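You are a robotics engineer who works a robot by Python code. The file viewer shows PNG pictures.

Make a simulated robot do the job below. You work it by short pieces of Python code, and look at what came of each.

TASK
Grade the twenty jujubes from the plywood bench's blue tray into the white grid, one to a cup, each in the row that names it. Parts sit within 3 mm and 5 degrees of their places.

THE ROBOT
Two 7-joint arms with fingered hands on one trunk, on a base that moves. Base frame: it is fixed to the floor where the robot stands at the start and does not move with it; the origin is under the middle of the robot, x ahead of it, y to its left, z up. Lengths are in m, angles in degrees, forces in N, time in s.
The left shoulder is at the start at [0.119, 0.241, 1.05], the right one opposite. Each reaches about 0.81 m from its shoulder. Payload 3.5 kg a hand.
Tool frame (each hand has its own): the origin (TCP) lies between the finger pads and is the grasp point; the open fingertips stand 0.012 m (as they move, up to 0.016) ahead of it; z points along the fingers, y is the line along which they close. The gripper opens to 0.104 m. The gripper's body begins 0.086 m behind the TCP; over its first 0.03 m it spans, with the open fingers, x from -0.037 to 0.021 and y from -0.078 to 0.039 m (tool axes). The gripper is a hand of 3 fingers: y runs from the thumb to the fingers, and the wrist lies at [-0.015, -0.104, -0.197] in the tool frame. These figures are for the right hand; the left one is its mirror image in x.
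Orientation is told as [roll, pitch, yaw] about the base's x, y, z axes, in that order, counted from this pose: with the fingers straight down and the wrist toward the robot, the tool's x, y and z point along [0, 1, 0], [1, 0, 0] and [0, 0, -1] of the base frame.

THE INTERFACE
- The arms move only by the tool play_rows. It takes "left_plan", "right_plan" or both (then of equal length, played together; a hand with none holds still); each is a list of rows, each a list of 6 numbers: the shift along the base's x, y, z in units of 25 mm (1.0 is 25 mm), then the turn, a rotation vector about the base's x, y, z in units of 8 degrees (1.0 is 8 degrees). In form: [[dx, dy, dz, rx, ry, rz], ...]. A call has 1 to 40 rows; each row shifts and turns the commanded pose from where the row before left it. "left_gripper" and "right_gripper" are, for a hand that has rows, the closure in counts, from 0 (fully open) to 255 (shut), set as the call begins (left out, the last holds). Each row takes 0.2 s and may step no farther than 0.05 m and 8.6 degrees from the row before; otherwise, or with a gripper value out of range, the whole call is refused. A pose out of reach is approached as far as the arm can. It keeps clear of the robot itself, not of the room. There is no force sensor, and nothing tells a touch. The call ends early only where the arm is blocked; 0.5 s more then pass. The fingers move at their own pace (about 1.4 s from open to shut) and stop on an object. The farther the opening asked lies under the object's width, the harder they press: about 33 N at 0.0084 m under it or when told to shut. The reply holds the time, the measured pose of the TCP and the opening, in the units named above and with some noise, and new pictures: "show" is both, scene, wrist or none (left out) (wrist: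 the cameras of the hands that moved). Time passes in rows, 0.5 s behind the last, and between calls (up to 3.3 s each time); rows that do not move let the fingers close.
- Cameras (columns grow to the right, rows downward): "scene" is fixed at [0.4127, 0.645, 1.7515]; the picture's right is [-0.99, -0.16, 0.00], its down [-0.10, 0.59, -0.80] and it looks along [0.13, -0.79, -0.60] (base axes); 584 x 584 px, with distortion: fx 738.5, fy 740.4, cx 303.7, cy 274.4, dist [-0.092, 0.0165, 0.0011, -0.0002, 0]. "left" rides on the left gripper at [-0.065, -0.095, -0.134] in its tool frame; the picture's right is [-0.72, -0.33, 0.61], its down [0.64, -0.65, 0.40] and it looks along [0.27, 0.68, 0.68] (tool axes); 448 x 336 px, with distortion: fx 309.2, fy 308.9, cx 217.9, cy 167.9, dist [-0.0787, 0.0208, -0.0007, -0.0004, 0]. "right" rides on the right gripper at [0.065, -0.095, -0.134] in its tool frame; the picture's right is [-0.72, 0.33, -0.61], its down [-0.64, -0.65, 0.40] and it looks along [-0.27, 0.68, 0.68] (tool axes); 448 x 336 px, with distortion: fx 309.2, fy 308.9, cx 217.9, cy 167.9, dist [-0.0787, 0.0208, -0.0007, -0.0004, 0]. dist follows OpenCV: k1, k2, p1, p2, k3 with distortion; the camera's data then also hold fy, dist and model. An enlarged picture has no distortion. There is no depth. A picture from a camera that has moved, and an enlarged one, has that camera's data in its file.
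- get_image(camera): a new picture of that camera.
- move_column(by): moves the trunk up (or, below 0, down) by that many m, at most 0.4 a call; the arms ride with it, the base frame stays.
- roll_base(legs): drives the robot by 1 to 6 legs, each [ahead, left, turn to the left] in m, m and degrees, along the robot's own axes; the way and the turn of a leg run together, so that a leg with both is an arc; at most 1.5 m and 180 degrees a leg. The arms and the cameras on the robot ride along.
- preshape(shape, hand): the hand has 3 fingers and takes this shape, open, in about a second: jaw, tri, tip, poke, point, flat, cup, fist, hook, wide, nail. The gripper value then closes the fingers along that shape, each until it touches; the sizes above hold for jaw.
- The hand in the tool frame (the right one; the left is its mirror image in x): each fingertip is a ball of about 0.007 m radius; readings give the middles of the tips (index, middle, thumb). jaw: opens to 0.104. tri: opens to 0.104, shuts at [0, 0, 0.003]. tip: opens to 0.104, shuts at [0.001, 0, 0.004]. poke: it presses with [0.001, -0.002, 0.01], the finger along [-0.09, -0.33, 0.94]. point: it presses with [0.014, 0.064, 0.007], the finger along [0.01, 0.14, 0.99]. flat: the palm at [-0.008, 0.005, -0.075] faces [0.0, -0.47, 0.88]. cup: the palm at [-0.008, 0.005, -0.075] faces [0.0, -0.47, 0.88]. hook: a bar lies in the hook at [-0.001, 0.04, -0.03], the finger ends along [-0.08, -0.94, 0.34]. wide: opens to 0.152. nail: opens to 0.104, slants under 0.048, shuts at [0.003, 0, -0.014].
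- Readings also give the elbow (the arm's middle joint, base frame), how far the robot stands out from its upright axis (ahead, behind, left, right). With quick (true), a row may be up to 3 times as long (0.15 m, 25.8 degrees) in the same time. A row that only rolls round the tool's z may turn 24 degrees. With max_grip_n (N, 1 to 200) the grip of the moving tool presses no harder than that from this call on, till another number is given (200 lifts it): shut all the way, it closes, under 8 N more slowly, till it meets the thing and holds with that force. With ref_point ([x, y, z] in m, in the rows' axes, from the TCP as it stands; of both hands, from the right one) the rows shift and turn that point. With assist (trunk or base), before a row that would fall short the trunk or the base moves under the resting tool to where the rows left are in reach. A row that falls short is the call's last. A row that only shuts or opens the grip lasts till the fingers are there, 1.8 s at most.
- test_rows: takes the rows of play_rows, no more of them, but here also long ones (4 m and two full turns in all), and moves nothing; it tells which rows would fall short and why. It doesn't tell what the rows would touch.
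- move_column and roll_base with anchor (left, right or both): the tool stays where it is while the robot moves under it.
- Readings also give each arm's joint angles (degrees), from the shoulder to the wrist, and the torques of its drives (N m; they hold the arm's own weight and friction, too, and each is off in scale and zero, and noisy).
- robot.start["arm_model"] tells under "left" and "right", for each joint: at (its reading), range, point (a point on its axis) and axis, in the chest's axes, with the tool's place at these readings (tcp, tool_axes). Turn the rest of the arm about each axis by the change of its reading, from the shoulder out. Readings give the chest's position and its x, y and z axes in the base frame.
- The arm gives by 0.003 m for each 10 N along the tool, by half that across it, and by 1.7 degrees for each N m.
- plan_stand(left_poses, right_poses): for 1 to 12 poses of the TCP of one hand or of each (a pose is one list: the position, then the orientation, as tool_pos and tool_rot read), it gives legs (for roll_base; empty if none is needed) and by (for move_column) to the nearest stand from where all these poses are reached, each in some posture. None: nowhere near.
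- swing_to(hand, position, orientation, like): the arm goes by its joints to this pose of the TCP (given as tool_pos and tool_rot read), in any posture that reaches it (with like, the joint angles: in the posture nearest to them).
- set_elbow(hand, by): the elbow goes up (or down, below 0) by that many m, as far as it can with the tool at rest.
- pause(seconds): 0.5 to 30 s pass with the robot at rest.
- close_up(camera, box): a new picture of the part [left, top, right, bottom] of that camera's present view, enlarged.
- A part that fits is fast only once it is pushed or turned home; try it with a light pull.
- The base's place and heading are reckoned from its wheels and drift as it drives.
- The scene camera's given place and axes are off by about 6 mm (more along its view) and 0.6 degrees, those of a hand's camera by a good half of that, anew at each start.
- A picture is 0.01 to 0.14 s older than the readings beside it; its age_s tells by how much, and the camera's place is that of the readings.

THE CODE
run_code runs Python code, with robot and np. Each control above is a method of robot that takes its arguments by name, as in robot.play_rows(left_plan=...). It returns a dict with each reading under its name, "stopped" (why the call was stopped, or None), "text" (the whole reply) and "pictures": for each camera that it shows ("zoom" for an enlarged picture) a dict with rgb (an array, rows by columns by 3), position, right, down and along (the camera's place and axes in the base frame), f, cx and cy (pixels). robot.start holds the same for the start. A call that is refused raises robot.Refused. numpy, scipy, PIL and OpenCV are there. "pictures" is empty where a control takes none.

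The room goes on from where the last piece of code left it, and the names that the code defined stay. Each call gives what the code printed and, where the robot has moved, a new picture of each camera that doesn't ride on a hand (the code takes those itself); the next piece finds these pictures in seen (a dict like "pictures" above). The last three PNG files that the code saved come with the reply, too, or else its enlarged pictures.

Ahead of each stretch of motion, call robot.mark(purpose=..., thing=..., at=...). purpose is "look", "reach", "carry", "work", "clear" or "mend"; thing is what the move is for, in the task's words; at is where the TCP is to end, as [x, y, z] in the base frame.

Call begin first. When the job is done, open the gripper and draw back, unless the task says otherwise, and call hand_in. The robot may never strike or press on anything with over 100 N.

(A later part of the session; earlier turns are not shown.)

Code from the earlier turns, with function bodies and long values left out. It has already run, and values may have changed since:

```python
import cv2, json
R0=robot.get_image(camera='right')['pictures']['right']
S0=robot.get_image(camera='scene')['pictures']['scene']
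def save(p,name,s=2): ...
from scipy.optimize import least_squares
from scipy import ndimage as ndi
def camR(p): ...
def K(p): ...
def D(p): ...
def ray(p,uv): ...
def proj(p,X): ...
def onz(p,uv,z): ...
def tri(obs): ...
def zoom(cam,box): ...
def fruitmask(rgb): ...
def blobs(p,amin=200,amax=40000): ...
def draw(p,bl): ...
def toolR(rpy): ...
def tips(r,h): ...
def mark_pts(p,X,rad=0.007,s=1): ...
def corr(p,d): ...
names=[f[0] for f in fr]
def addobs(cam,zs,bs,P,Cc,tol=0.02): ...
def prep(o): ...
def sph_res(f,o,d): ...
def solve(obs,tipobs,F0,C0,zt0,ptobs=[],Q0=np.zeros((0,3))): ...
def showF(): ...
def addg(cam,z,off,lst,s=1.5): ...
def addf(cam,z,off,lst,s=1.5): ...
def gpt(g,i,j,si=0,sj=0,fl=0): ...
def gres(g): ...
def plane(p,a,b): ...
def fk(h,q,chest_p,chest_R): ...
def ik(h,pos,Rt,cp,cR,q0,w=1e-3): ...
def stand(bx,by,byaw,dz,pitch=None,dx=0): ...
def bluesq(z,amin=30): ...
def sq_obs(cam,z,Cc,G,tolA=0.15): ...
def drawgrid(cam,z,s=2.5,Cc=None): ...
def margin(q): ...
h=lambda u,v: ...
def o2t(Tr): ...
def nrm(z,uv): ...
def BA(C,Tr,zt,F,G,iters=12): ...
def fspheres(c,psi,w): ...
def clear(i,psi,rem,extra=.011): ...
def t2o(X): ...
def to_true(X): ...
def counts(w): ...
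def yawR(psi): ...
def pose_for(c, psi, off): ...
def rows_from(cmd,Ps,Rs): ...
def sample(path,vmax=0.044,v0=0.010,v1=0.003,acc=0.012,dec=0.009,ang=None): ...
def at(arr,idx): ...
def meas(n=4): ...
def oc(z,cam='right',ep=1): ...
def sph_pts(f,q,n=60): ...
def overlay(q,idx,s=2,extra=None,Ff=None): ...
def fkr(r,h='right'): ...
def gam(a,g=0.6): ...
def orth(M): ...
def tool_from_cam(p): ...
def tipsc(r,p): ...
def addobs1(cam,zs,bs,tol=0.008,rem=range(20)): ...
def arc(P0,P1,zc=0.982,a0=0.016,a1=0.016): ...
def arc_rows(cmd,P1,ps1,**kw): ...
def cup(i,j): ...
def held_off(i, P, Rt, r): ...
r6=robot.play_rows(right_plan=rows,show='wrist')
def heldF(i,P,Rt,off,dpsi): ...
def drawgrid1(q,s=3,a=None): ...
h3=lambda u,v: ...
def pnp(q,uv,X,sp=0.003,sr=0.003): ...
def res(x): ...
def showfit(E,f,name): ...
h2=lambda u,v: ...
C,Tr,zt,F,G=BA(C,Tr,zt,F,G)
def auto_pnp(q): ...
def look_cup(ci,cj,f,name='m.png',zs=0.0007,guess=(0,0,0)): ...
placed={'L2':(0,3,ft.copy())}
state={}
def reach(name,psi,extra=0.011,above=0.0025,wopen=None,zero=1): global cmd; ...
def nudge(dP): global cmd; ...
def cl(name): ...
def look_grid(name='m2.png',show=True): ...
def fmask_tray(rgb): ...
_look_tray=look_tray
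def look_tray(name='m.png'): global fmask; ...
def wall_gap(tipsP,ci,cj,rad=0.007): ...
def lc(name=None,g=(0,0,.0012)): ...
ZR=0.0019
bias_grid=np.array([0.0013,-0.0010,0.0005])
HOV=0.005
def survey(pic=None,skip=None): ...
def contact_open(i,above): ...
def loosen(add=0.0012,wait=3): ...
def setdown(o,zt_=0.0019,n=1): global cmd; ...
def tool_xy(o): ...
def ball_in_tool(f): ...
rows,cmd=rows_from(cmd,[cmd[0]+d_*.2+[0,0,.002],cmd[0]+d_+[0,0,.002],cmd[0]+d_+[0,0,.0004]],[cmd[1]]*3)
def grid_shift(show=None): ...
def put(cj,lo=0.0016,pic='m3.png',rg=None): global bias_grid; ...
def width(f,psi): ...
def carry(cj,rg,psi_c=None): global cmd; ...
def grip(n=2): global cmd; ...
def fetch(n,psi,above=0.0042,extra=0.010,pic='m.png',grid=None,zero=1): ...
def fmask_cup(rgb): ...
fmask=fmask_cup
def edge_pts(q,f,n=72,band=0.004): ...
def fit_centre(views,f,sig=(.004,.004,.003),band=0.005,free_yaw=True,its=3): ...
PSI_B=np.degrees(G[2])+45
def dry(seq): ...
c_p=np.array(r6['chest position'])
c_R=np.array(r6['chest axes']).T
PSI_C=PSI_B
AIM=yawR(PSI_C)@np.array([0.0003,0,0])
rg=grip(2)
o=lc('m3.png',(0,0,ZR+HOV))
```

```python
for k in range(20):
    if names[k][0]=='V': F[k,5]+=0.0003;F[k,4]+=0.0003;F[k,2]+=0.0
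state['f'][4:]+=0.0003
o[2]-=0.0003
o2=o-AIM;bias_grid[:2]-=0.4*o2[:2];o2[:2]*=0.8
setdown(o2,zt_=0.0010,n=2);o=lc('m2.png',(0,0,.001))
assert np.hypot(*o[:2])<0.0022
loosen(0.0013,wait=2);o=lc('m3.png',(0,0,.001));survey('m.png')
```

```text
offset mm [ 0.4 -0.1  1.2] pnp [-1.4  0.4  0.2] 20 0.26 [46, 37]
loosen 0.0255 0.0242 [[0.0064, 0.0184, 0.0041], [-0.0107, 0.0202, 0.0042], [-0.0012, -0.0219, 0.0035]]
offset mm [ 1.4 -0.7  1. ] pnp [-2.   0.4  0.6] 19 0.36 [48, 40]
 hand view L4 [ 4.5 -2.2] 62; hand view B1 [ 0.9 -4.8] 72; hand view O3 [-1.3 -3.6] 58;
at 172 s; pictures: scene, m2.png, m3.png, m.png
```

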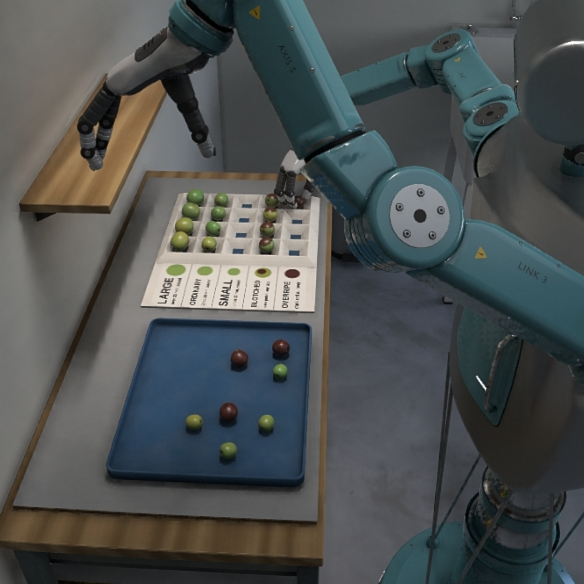

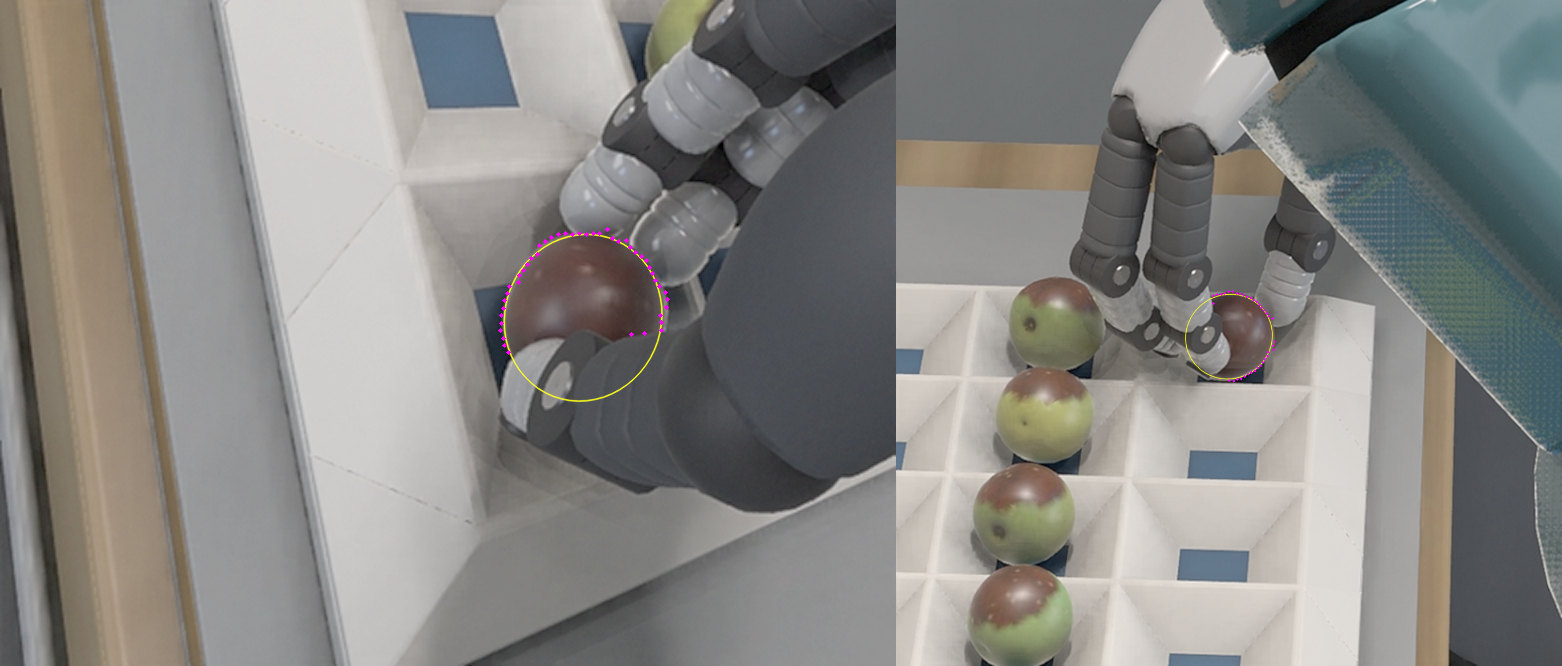

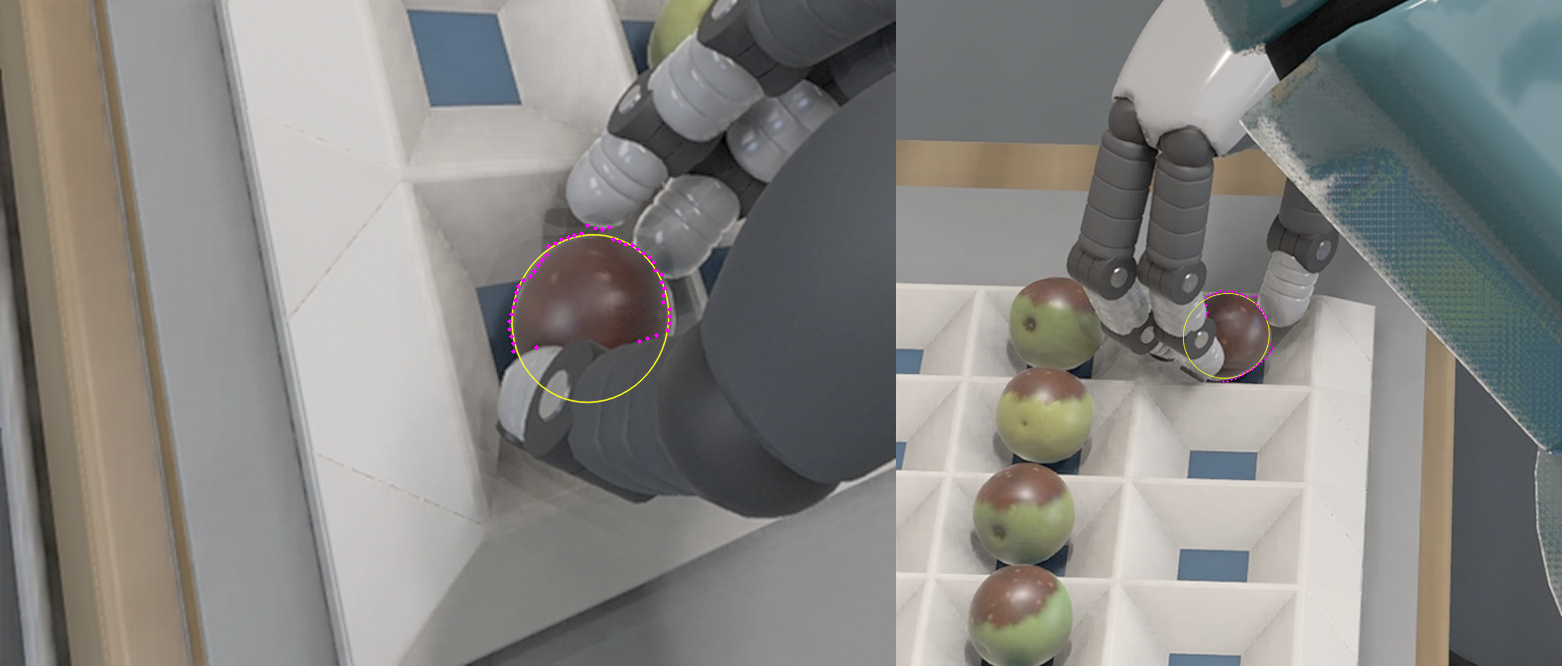

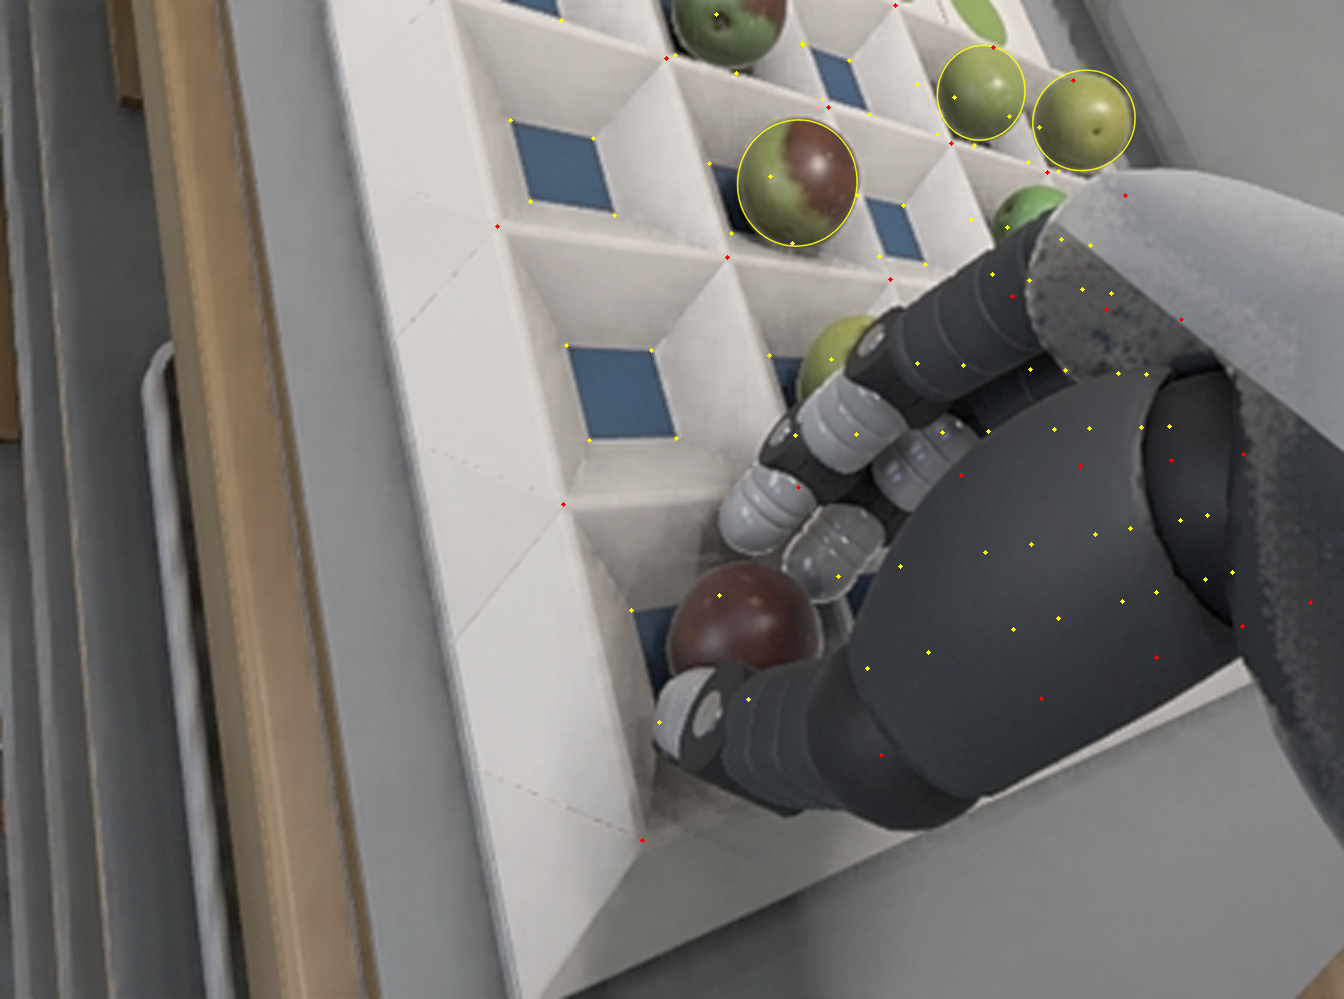

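```python
Zh=zoom('right',[130,40,300,170]);qh=oc(Zh);Zw=zoom('right',[0,40,300,336]);d,n,e=auto_pnp(oc(Zw));qh=corr(qh,d)
Za=oc(zoom('scene',[160,175,260,275]),'scene');Zb=oc(zoom('scene',[225,175,325,275]),'scene')
fs=[]
for nm in ('B1','O3','L4','B2'):
    ci,cj,f=placed[nm];g=f.copy();g[:3]=cup(ci,cj)+[0,-0.002,f[5]+.0005]
    ff,E=fit_centre([qh,Za if ci<=2 else Zb],g,sig=(.006,.006,.004),band=0.006);fs.append(ff)
    print(nm,np.round((ff[:3]-cup(ci,cj)-[0,0,f[5]])*1000,1),[len(e_) for q,e_ in E])
save(gam(drawgrid1(qh,3,overlay(qh,[],3,None,fs)),0.8),'m.png',1)
save(np.hstack([drawgrid1(q,1.5,overlay(q,[],1.5,None,fs)) for q in (Za,Zb)]),'m2.png',1)
```

```text
B1 [ 2.6 -3.9  0.5] [72, 49]
O3 [ 1.4 -2.2 -0.4] [60, 59]
L4 [ 3.7 -2.6  0.5] [15, 57]
B2 [-0.7 -4.8  0.2] [34, 62]
at 172 s; pictures: m.png, m2.png
```

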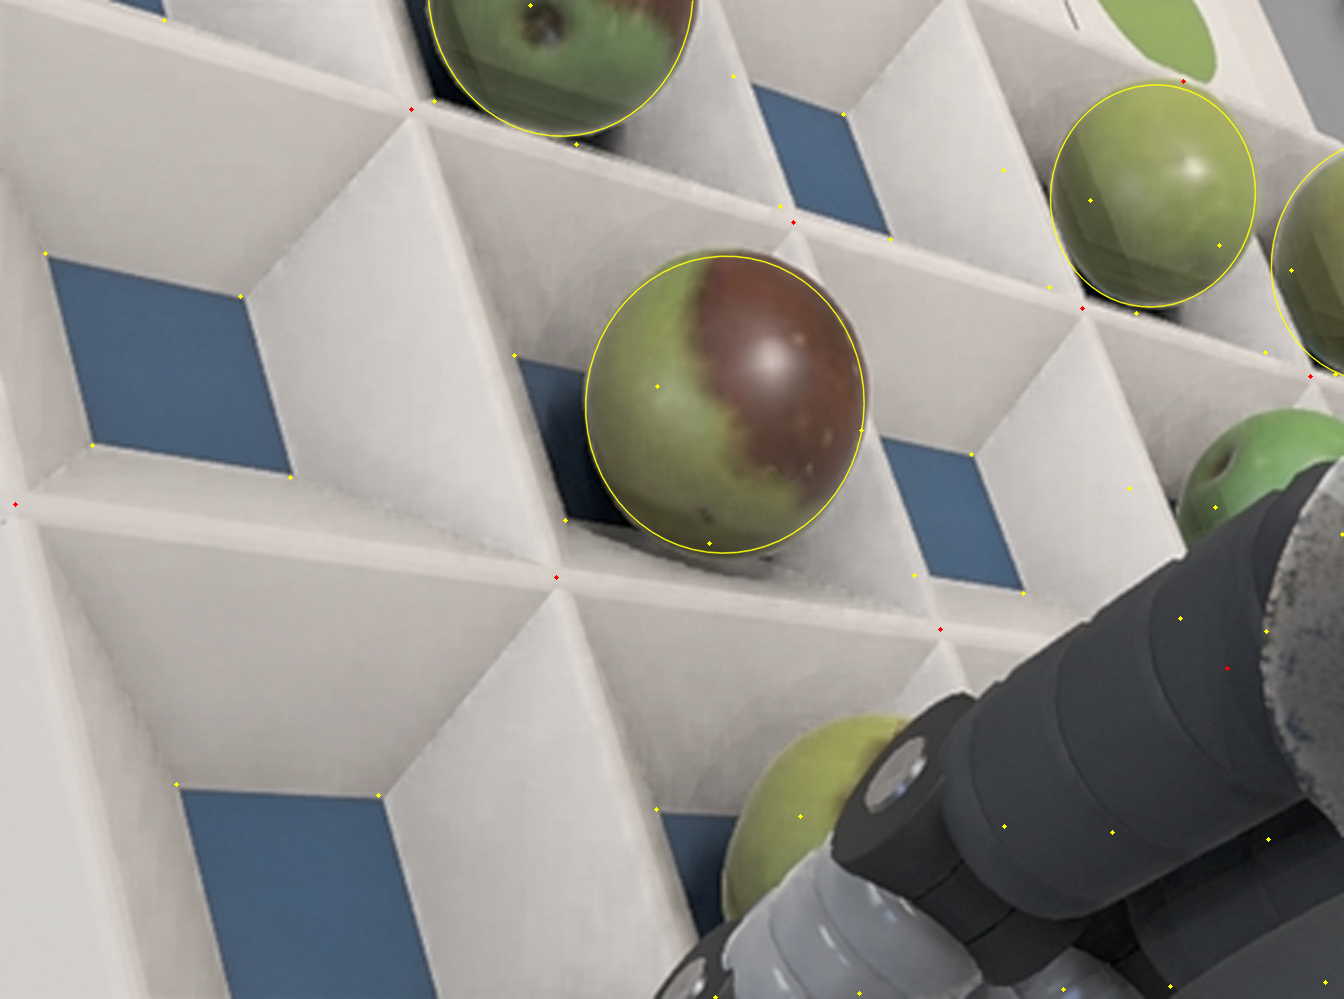

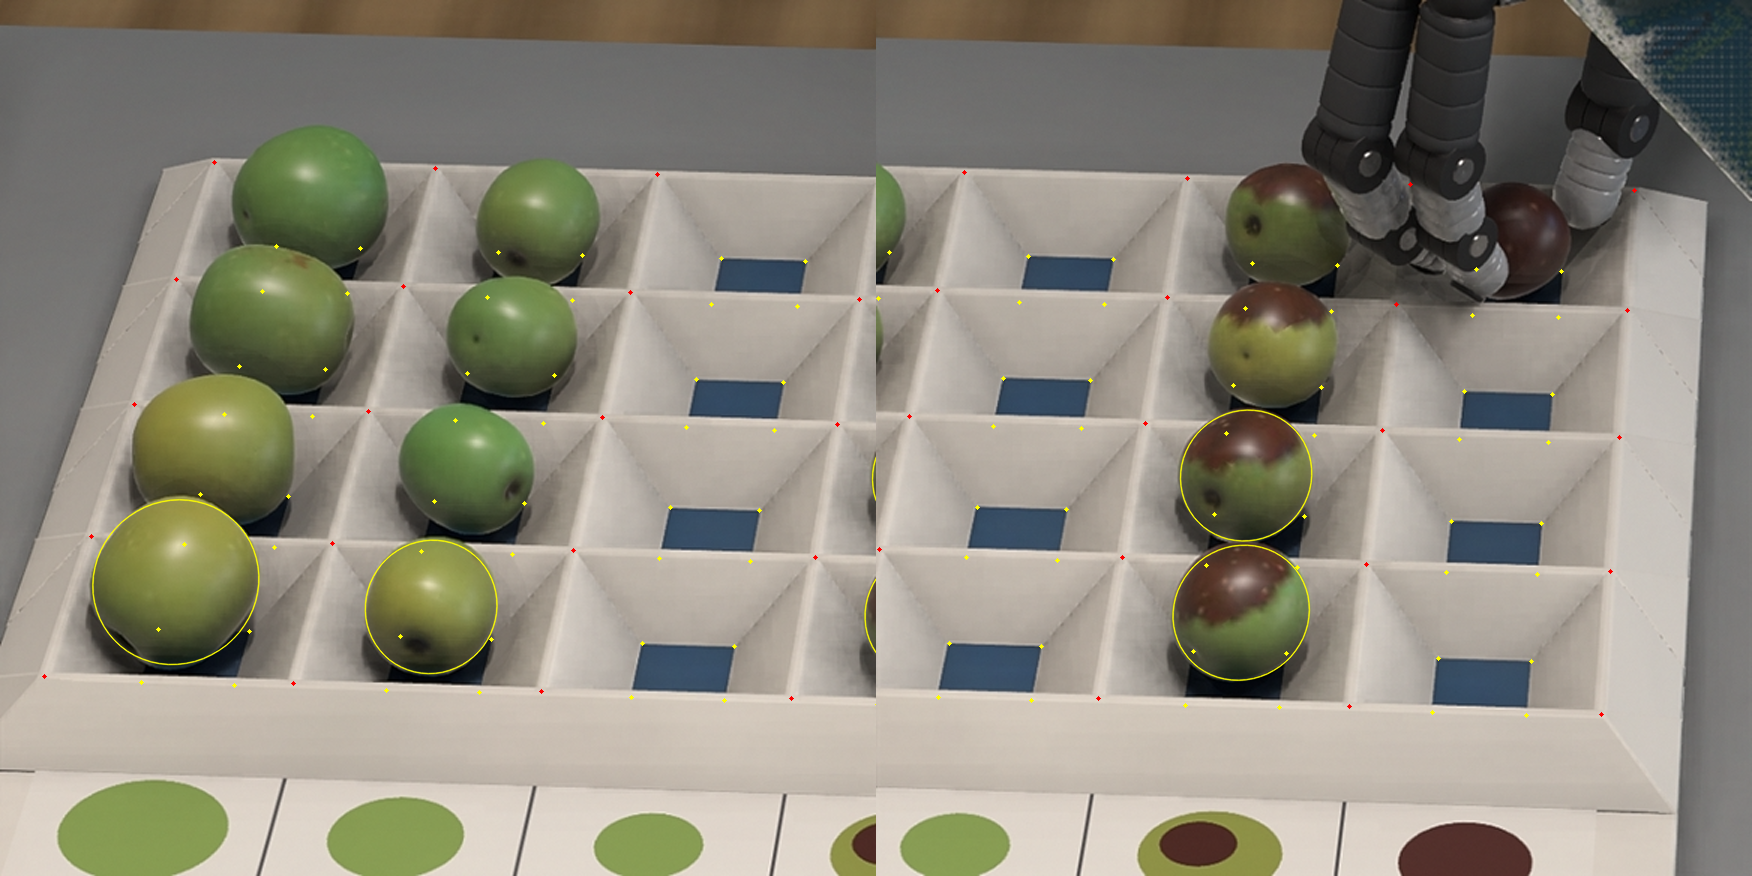

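```python
ZR=0.0004
def fetch(n,psi,above=0.0062,extra=0.011,pic='m.png',grid=None,zero=1):
    i=names.index(n)
    r=reach(n,psi,wopen=contact_open(i,above)+extra,above=above,zero=zero);state['above']=above;look_tray(pic);g_=look_grid(grid or 'm2.png',show=grid is not None)
    s=state['seen'];assert r['stopped'] is None and abs(s[0]+.0015)<.004 and abs(s[1])<.0045,'not centred'
def grip(n=2):
    global cmd
    want=np.array([-0.0018,-0.0008,state.get('above',0.0042)+0.0035]);e=state['seen']-want;rows=[[0.]*6]
    if np.linalg.norm(e)>0.0022:
        sh=0.7*e;state['seen']=state['seen']-0.9*e
        rows,cmd=rows_from(cmd,[cmd[0]+cmd[1]@sh]*4,[cmd[1]]*4);print('shift',np.round(sh*1000,1))
    r=robot.play_rows(right_plan=rows,right_gripper=255,max_grip_n=n)
    w=contact_open(state['i'],state['seen'][2]-0.0035)-0.0035
    print('grip',r['right_grip_width'],'expected',round(w,4),r['right_fingertips'])
    assert abs(r['right_grip_width']-w)<0.004,'grip width unexpected'
    return r
def put(cj,lo=0.0014,pic='m3.png',rg=None,zr=0.0007):
    global bias_grid
    rg=rg or grip(2);r=carry(cj,rg)
    assert r['stopped'] is None and r['right_grip_width']>rg['right_grip_width']-0.004,'lost?'
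    o=lc(pic,(0,0,ZR+HOV))-AIM
    assert np.hypot(*o[:2])<0.005 and abs(o[2]-ZR-HOV)<0.0035,'unexpected'
    bias_grid-=np.array([.4,.4,.3])*(o-[0,0,ZR+HOV])
    o[2]=0.8*o[2]+0.2*(ZR+HOV);o[:2]*=0.8
    setdown(o,zt_=zr+0.0002,n=2);o=lc('m2.png',(0,0,zr))
    assert np.hypot(*o[:2])<0.002 and o[2]<zr+0.0016,'off the middle'
    loosen(lo,wait=2);o=lc(pic,(0,0,zr))
    assert np.hypot(*o[:2])<0.0024,'rolled'
bias_grid[2]=0.0012;HOV=0.0055
bias_tray=np.array([-0.001,0.0008,0.0002])
cl('V2');fetch('V2',33);put(2)
```

```text
V2 best 59 [(-30, 21), (-20, 25), (-10, 26), (0, 23), (10, 20), (20, 20), (30, 21), (40, 19), (50, 14), (60, 11), (70, 8), (80, 6)]
reach V2 rows 17 clear 22 None open 0.0337 read-cmd [-0.9 -0.1 -0.6] [-0.5 -0.9  0.4] [-0.2, -0.1, 32.8] [59.2, 53.8, -76.3, 133.5, 30.8, -73.9, 62.9]
fruit in tool frame mm [-3.   1.8 10.3] 72
L2 (0, 3) [-0.6 -2.8] |2.8| 55; L1 (0, 2) [ 0.2 -3.7] |3.7| 46; L3 (0, 1) [3.8 0.3] |3.8| 43; L4 (0, 0) [ 3.7 -2.6] |4.5| 57; B3 (3, 3) [ 1.1 -4.1] |4.3| 59; B4 (3, 2) [ 0.8 -4.8] |4.8| 49; B1 (3, 1) [ 2.7 -3.9] |4.7| 47; O4 (1, 3) [-1.4 -2.1] |2.5| 59; O1 (1, 2) [-1.7 -4.8] |5.0| 49; O2 (1, 1) [ 0.9 -2.3] |2.5| 54; O3 (1, 0) [ 0.9 -0.9] |1.3| 60; B2 (3, 0) [-0.5 -4.8] |4.8| 61; V1 (4, 3) [ 3.2 -0.4] |3.2| 72; 
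shift [-0.8  1.8  0.4]
grip 0.021 expected 0.0201 [[0.0063, 0.0156, 0.0041], [-0.011, 0.0178, 0.0038], [0.0003, -0.02, 0.0034]]
carry V2 (4, 2) rows 15 None grip 0.0 off [-1.7 -0.7  9.7] read-cmd [-0.5 -0.8  2.4] [67.3, 102.2, -89.9, 90.0, 138.2, -43.8, -75.6]
Traceback (most recent call last):
  File "code74", line 32, in <module>
    cl('V2');fetch('V2',33);put(2)
                            ~~~^^^
  File "code74", line 21, in put
    assert r['stopped'] is None and r['right_grip_width']>rg['right_grip_width']-0.004,'lost?'
           ^^^^^^^^^^^^^^^^^^^^^^^^^^^^^^^^^^^^^^^^^^^^^^^^^^^^^^^^^^^^^^^^^^^^^^^^^^^
AssertionError: lost?
at 181 s; pictures: scene, m.png
```

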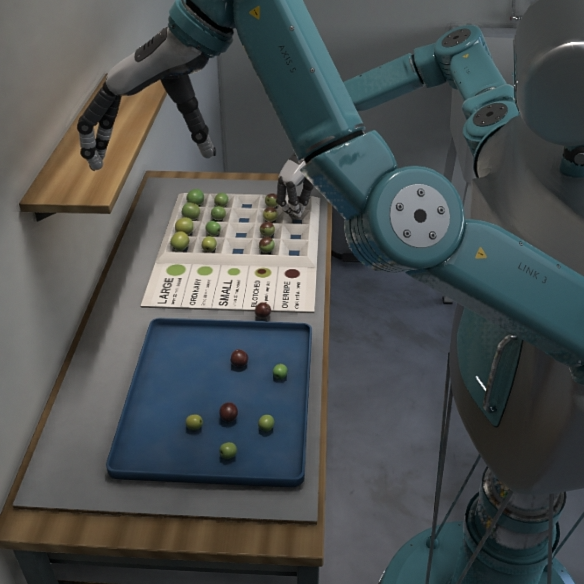

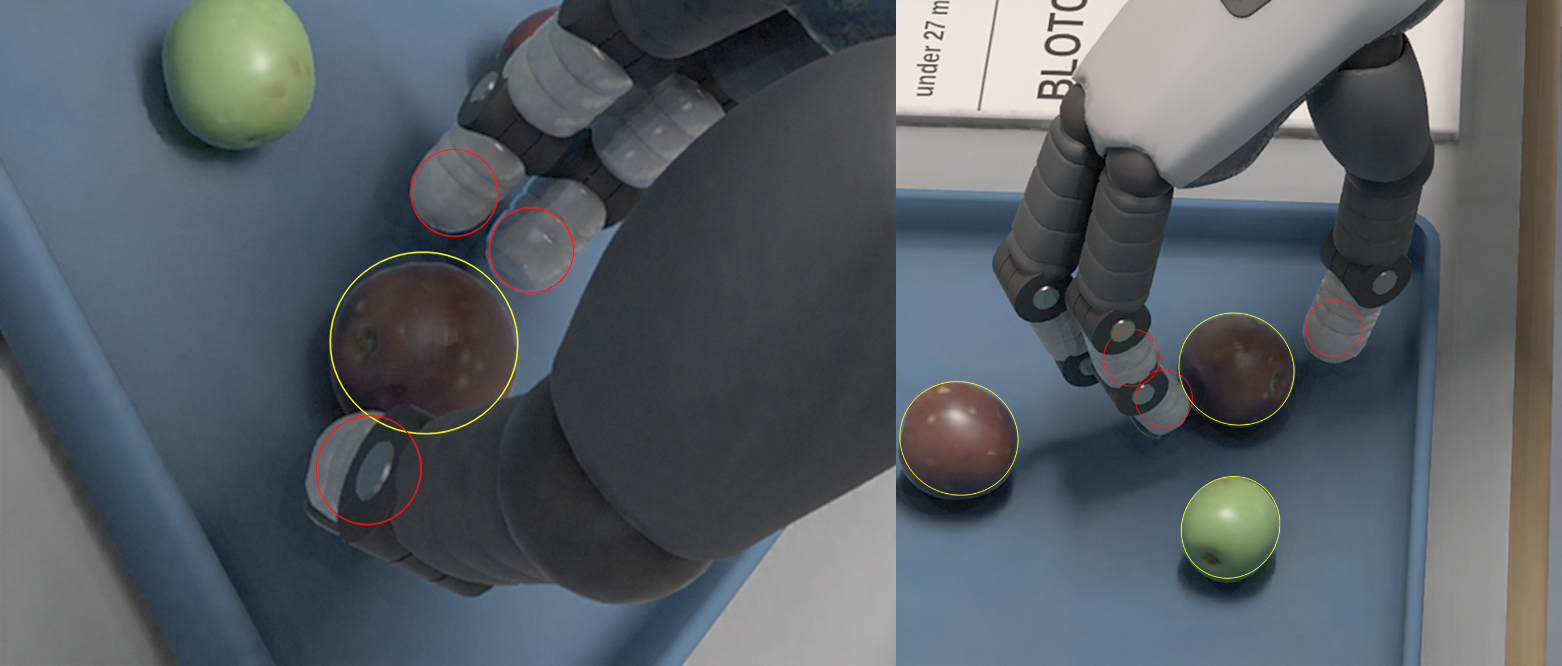

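```python
Sn=robot.get_image(camera='scene')['pictures']['scene'];save(Sn,'m.png',1.5)
z=zoom('scene',[215,260,315,360]);save(z,'m2.png',1.5)
```

```text
at 181 s; pictures: m.png, m2.png
```

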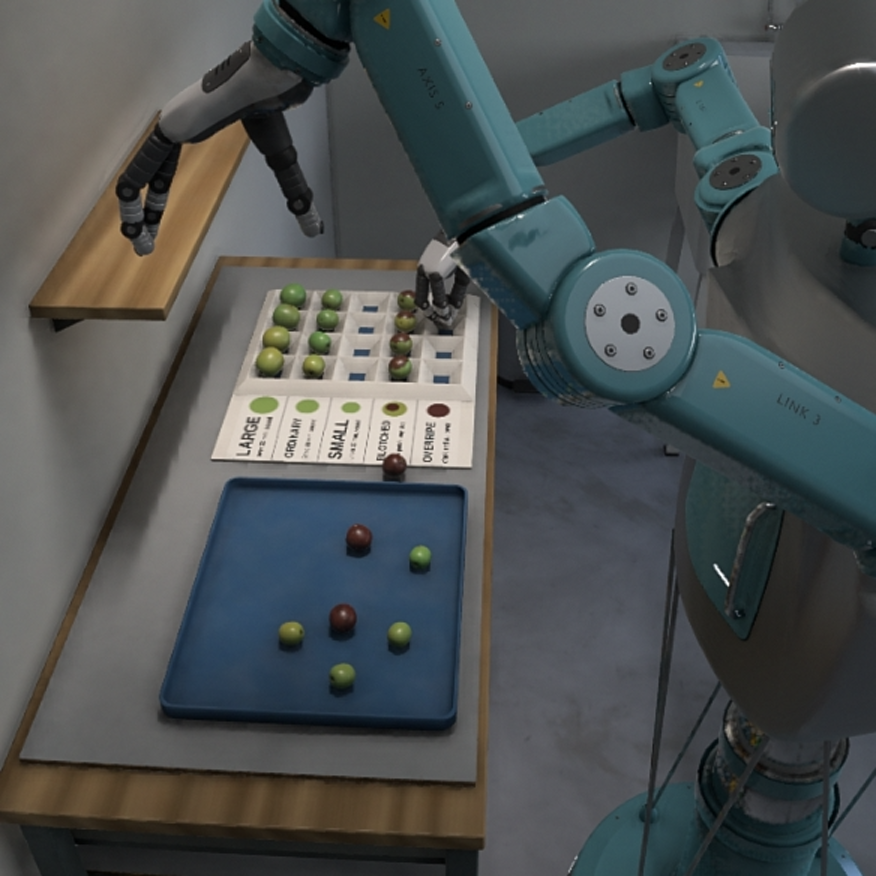

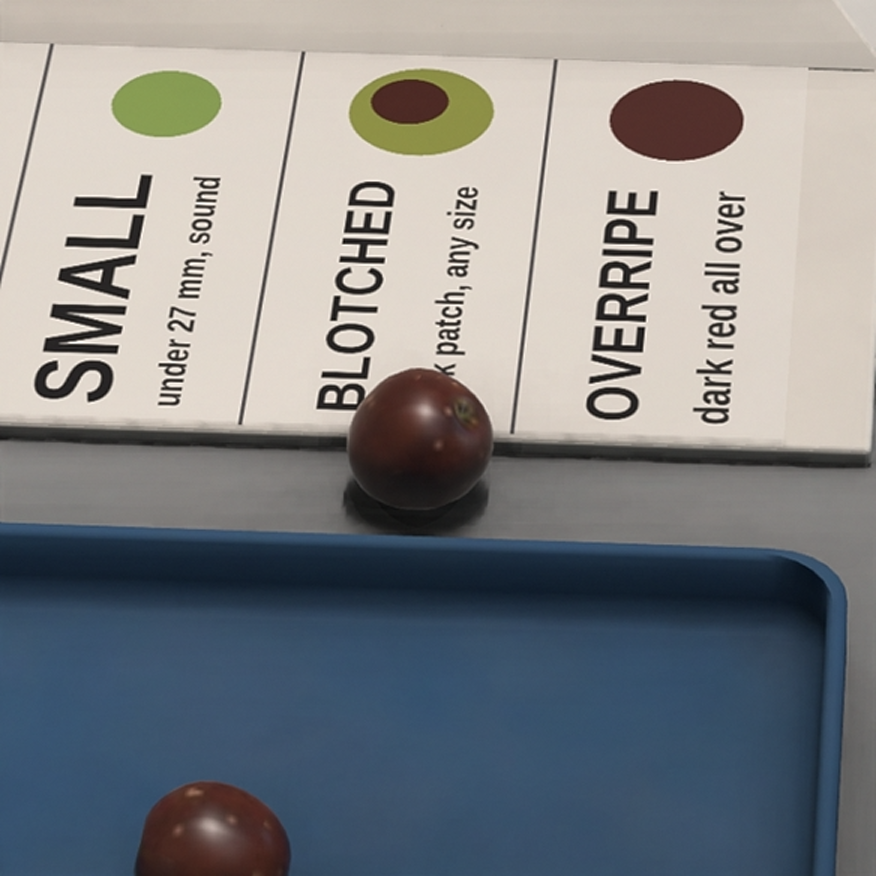

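```python
q=oc(z,'scene');i=names.index('V2');f=F[i].copy();f[4]=f[5]=0.0139
hh=lambda u,v:((u+.5)/1.5-.5,(v+.5)/1.5-.5)
f[:3]=onz(q,hh(420,440),0.8885+0.0137)[0];ff,E=fit_centre([q],f,sig=(.004,.004,.0001));print(f[:3],ff[:3],len(E[0][1]))
print('rim outer top',onz(q,[hh(420,536),hh(700,546)],0.906),onz(q,[hh(420,536)],0.902),'board edge',onz(q,[hh(300,433),hh(700,446)],0.8928))
# rim height from first pictures
print(tri([(oc(S0,'scene'),[151.5,320]),(oc(R0,'right',0),[167,76])]))
Fold=F.copy();F[i]=ff
```

```text
[ 0.6303 -0.3321  0.9022] [ 0.6305 -0.3322  0.9022] 61
rim outer top [[ 0.6236 -0.2985  0.906 ]
 [ 0.5682 -0.3044  0.906 ]] [[ 0.6246 -0.303   0.902 ]] board edge [[ 0.6576 -0.3413  0.8928]
 [ 0.5756 -0.3503  0.8928]]
(array([ 0.8154, -0.2719,  0.902 ]), [0.0027524902572879767, 0.0027524902572882916])
at 181 s; pictures: none, as the robot has not moved
```

```python
psi=12;Pg,ps=pose_for(F[i,:3],psi,[-0.0018,0,0.0035+0.0035])
rows,c,Ps=arc_rows(cmd,Pg+[0,0,0.014],ps,a0=0.016,a1=0.014)
tx=robot.test_rows(right_plan=rows)['text'];assert 'every row is in reach' in tx,tx
robot.mark(purpose='mend',thing='overripe jujube that slipped onto the bench',at=[float(x) for x in Pg])
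r=robot.play_rows(right_plan=rows,right_gripper=counts(0.037),show='wrist');cmd=c
print(r['stopped'],r['right_tool_pos'],cmd[0],r['right_joint angles'])
Zh=zoom('right',[100,160,280,330]);u=proj(oc(S0,'scene'),F[i,:3])[0];Zs_=zoom('scene',[u[0]-50,u[1]-55,u[0]+50,u[1]+45])
ff,E=fit_centre([oc(Zh),oc(Zs_,'scene')],F[i],sig=(.004,.004,.003),free_yaw=False);print(ff,[len(e) for q_,e in E]);showfit(E,ff,'m.png')
P,Rt=tool_from_cam(Zh);b=Rt.T@(t2o(ff[:3])-P);print(b)
```

```text
None [0.6327, -0.3309, 0.9238] [ 0.6318 -0.3306  0.9232] [55.7, 66.7, -69.3, 131.2, 32.5, -73.3, 71.8]
[ 0.631  -0.3332  0.9018 -0.5332  0.0139  0.0139] [56, 55]
[-0.0017 -0.0005  0.0223]
at 184 s; pictures: scene, m.png
```

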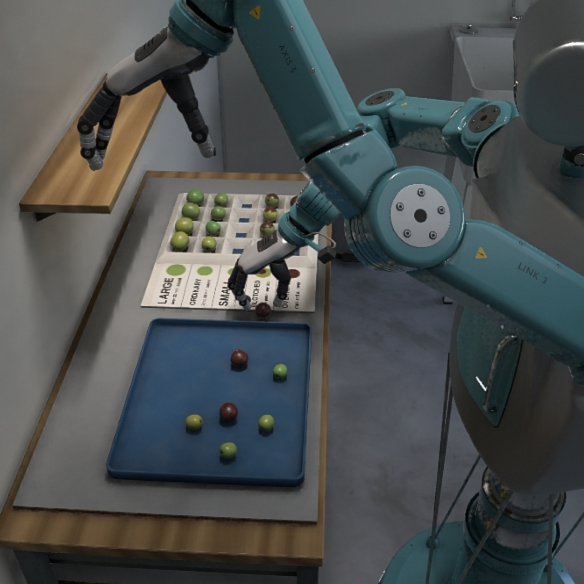

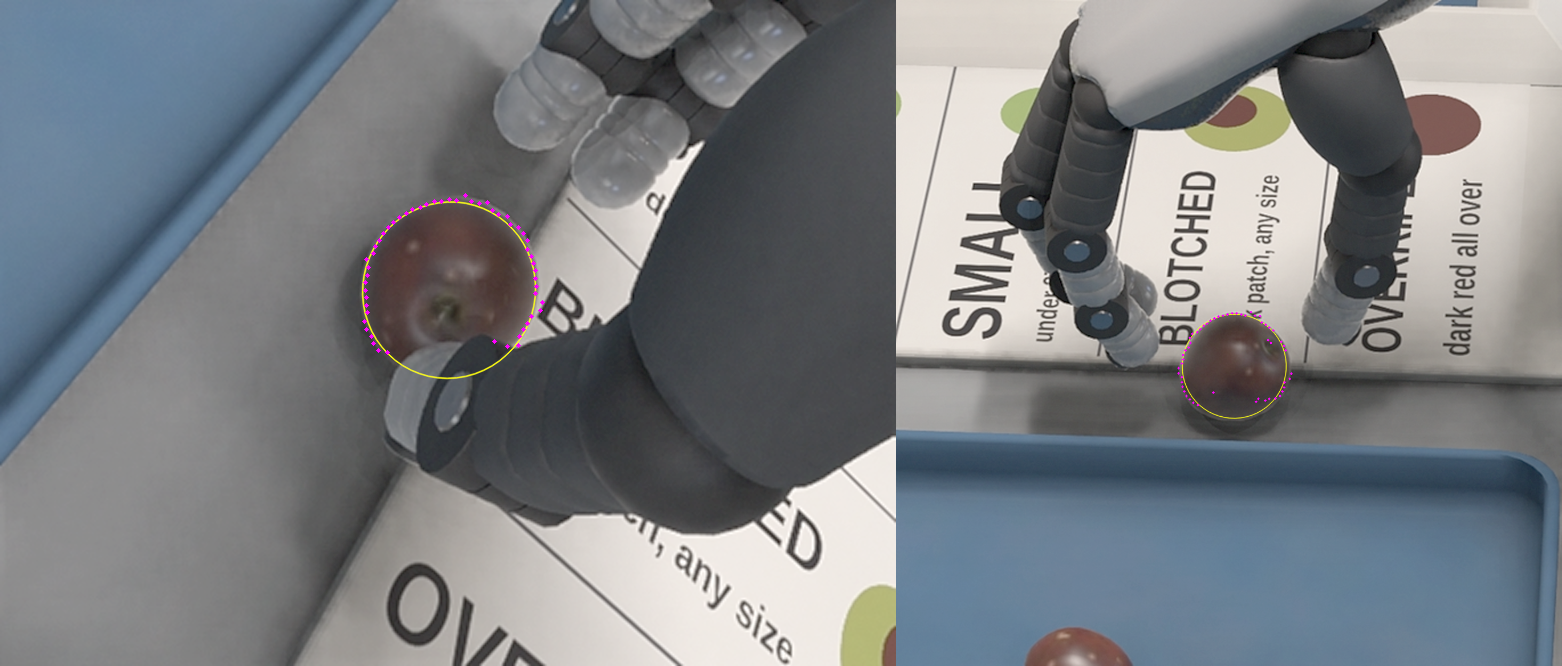

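```python
F[i]=ff
dP=cmd[1]@(b-np.array([-0.0018,-0.0008,0.0070]))
rows,cmd=rows_from(cmd,[cmd[0]+dP*k for k in (.5,.88,1)],[cmd[1]]*3)
r=robot.play_rows(right_plan=rows,show='wrist')
state.update(name='V2',i=i,psi=psi,r=r,above=0.0035,seen=np.array([-0.0018,-0.0008,0.0070]))
print(r['right_tool_pos'],cmd[0])
def put(cj,lo=0.0016,pic='m3.png',rg=None,zr=0.0005,drop=0.0014,n=3):
    global bias_grid
    rg=rg or grip(n);r=carry(cj,rg)
    assert r['stopped'] is None and r['right_grip_width']>rg['right_grip_width']-0.004,'lost?'
    o=lc(pic,(0,0,ZR+HOV))-AIM
    assert np.hypot(*o[:2])<0.005 and abs(o[2]-ZR-HOV)<0.0035,'unexpected'
    bias_grid-=np.array([.4,.4,.3])*(o-[0,0,ZR+HOV])
    o[2]=0.85*o[2]+0.15*(ZR+HOV);o[:2]*=0.8
    setdown(o,zt_=zr+drop,n=2);o=lc('m2.png',(0,0,zr+drop))
    assert np.hypot(*o[:2])<0.0022 and o[2]<zr+drop+0.0016,'off the middle'
    loosen(lo,wait=2);o=lc(pic,(0,0,zr))
    assert np.hypot(*o[:2])<0.0022,'rolled'
AIM=yawR(PSI_C)@np.array([0.0006,-0.0003,0]);HOV=0.006
put(2)
```

```text
[0.6319, -0.3303, 0.9072] [ 0.6321 -0.3305  0.9079]
grip 0.023 expected 0.0219 [[0.0065, 0.0175, 0.0037], [-0.0111, 0.0169, 0.0047], [0.0003, -0.0234, 0.0037]]
carry V2 (4, 2) rows 13 None grip 0.0215 off [-1.9 -2.2  6.8] read-cmd [ 1.6 -1.7  0.6] [62.1, 101.6, -85.9, 89.6, 139.6, -43.0, -76.4]
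offset mm [1.3 0.3 8.8] pnp [-1.4  0.4  0.4] 28 0.23 [56, 34]
offset mm [-0.8 -0.6  3.4] pnp [-1.5  0.3  0.5] 24 0.38 [56, 34]
loosen 0.027 0.0281 [[0.0051, 0.0166, 0.005], [-0.0102, 0.0188, 0.0029], [0.0009, -0.0242, 0.0024]]
offset mm [-1.  -1.6  1.6] pnp [-1.6  0.4  0.6] 25 0.25 [60, 38]
at 192 s; pictures: scene, m2.png, m3.png
```

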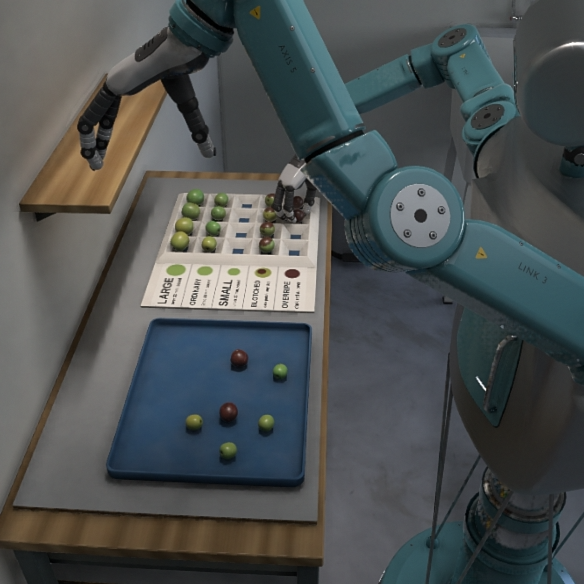

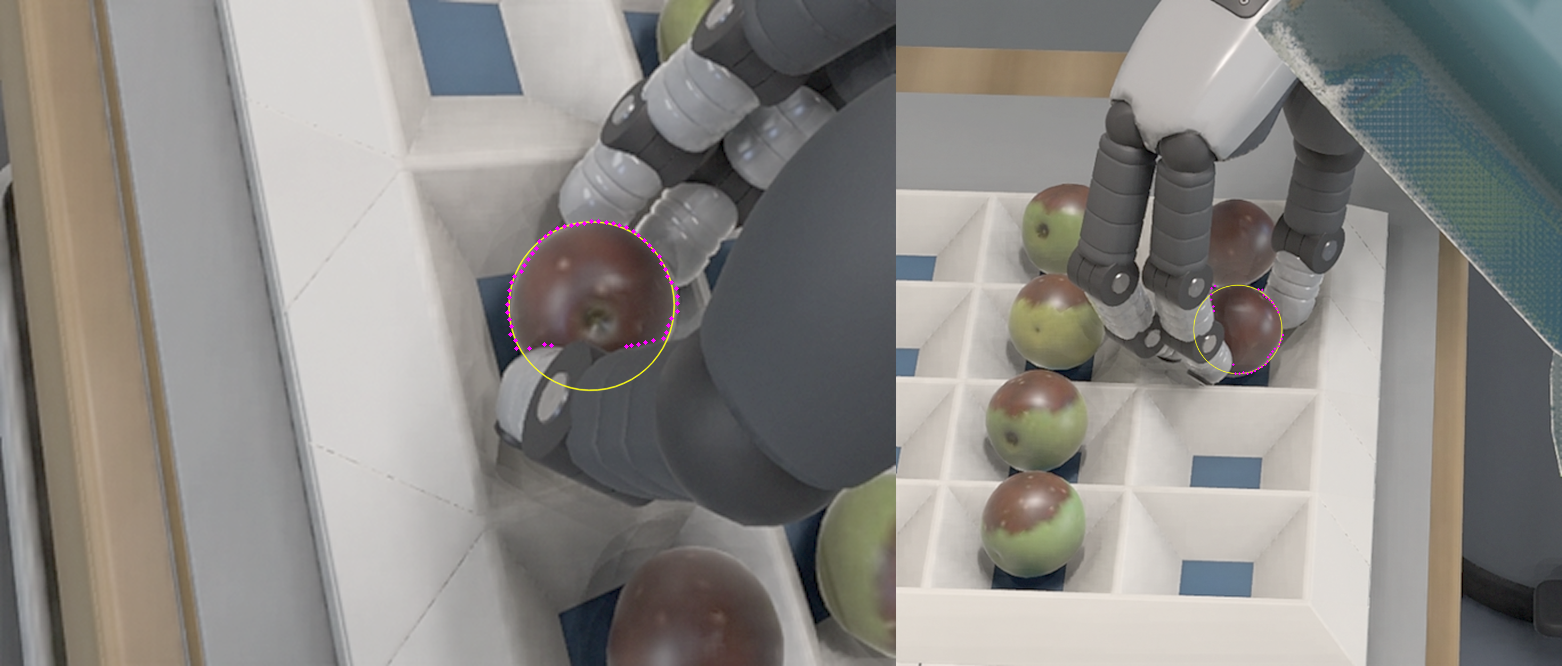

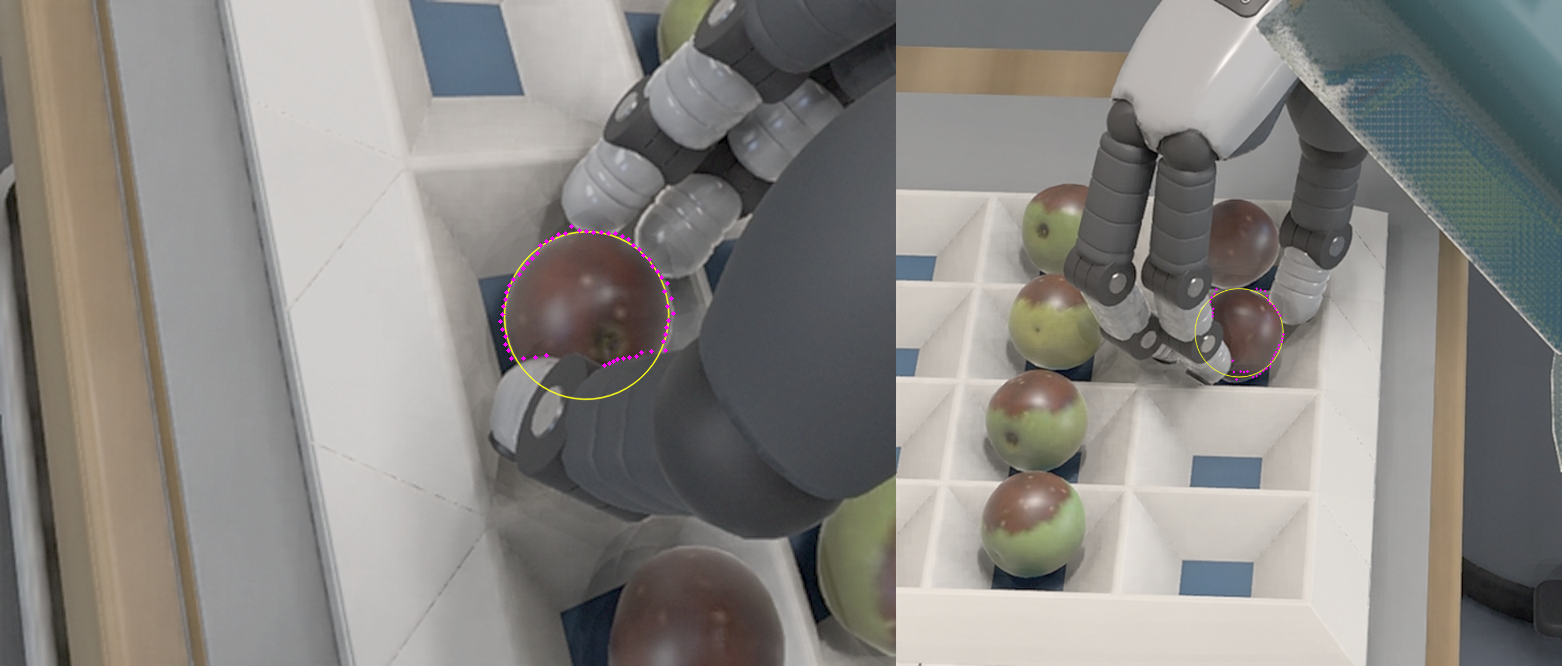

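```python
o=lc(None,(0,0,.001))
def fetch(n,psi,above=0.0032,extra=0.011,pic='m.png',grid=None,zero=0):
    i=names.index(n)
    r=reach(n,psi,wopen=contact_open(i,above)+extra,above=above,zero=zero);state['above']=above;look_tray(pic);g_=look_grid(grid or 'm2.png',show=grid is not None)
    s=state['seen'];assert r['stopped'] is None and abs(s[0]+.0015)<.004 and abs(s[1])<.0045,'not centred'
edge_pts_ref=edge_pts
def edge_pts_plain(q,f,n=72,band=0.004):
    m=fmask(q['rgb']).astype(np.float32);u=sph_pts(f,q,n+1)[:-1];c=u.mean(0);out=[];b=band/f[5]
    for p in u:
        t=np.linspace(1-b,1+b,41);P=c+(p-c)*t[:,None]
        v=ndi.map_coordinates(m,[P[:,1],P[:,0]],order=1,cval=-1)
        if v.min()<0 or v[0]<.5 or v[-1]>.5: continue
        k=np.nonzero(v>.5)[0].max();out.append(P[k]*.5+P[k+1]*.5)
    return np.array(out).reshape(-1,2)
def fmask_tray(rgb):
    a=cv2.GaussianBlur(rgb.astype(np.float32),(0,0),1.2);R,Gc,B=a[...,0],a[...,1],a[...,2]
    return (R+1>0.85*B)&((R>1.02*Gc)|(Gc>1.03*B))
def look_tray(name='m.png'):
    global fmask,edge_pts
    fmask=fmask_tray;edge_pts=edge_pts_plain
    try: _look_tray(name)
    finally: fmask=fmask_cup;edge_pts=edge_pts_ref
cl('V3');fetch('V3',38)
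```

```text
offset mm [ 0.4 -1.1  1.3] pnp [-1.6  0.4  0.7] 24 0.25 [56, 34]
V3 best 71 [(-30, 27), (-20, 25), (-10, 25), (0, 26), (10, 28), (20, 30), (30, 30), (40, 30), (50, 30), (60, 30), (70, 30), (80, 30)]
reach V3 rows 16 clear 30 None open 0.0367 read-cmd [ 1.2 -1.3  0.5] [ 1.5 -0.8  0.5] [0.0, -0.1, 38.0] [61.3, 46.0, -71.7, 116.7, 38.8, -67.2, 48.2]
fruit in tool frame mm [-1.9 -2.4  7.4] 63
L2 (0, 3) [-0.5 -2.7] |2.8| 55; L1 (0, 2) [ 0.2 -3.8] |3.8| 46; L3 (0, 1) [3.6 0.6] |3.6| 44; L4 (0, 0) [ 3.7 -2.6] |4.5| 58; B3 (3, 3) [ 1.1 -4.1] |4.2| 59; B4 (3, 2) [ 1.1 -5.3] |5.5| 55; B1 (3, 1) [ 2.9 -4. ] |5.0| 21; O4 (1, 3) [-1.4 -2. ] |2.4| 59; O1 (1, 2) [-1.6 -4.8] |5.1| 49; O2 (1, 1) [ 0.9 -2.3] |2.5| 54; O3 (1, 0) [ 0.9 -0.8] |1.2| 60; B2 (3, 0) [0. 0.] |0.0| 0; V1 (4, 3) [0. 0.] |0.0| 0; V2 (4, 2) [0. 0.] |0.0| 0;
at 196 s; pictures: scene, m.png
```

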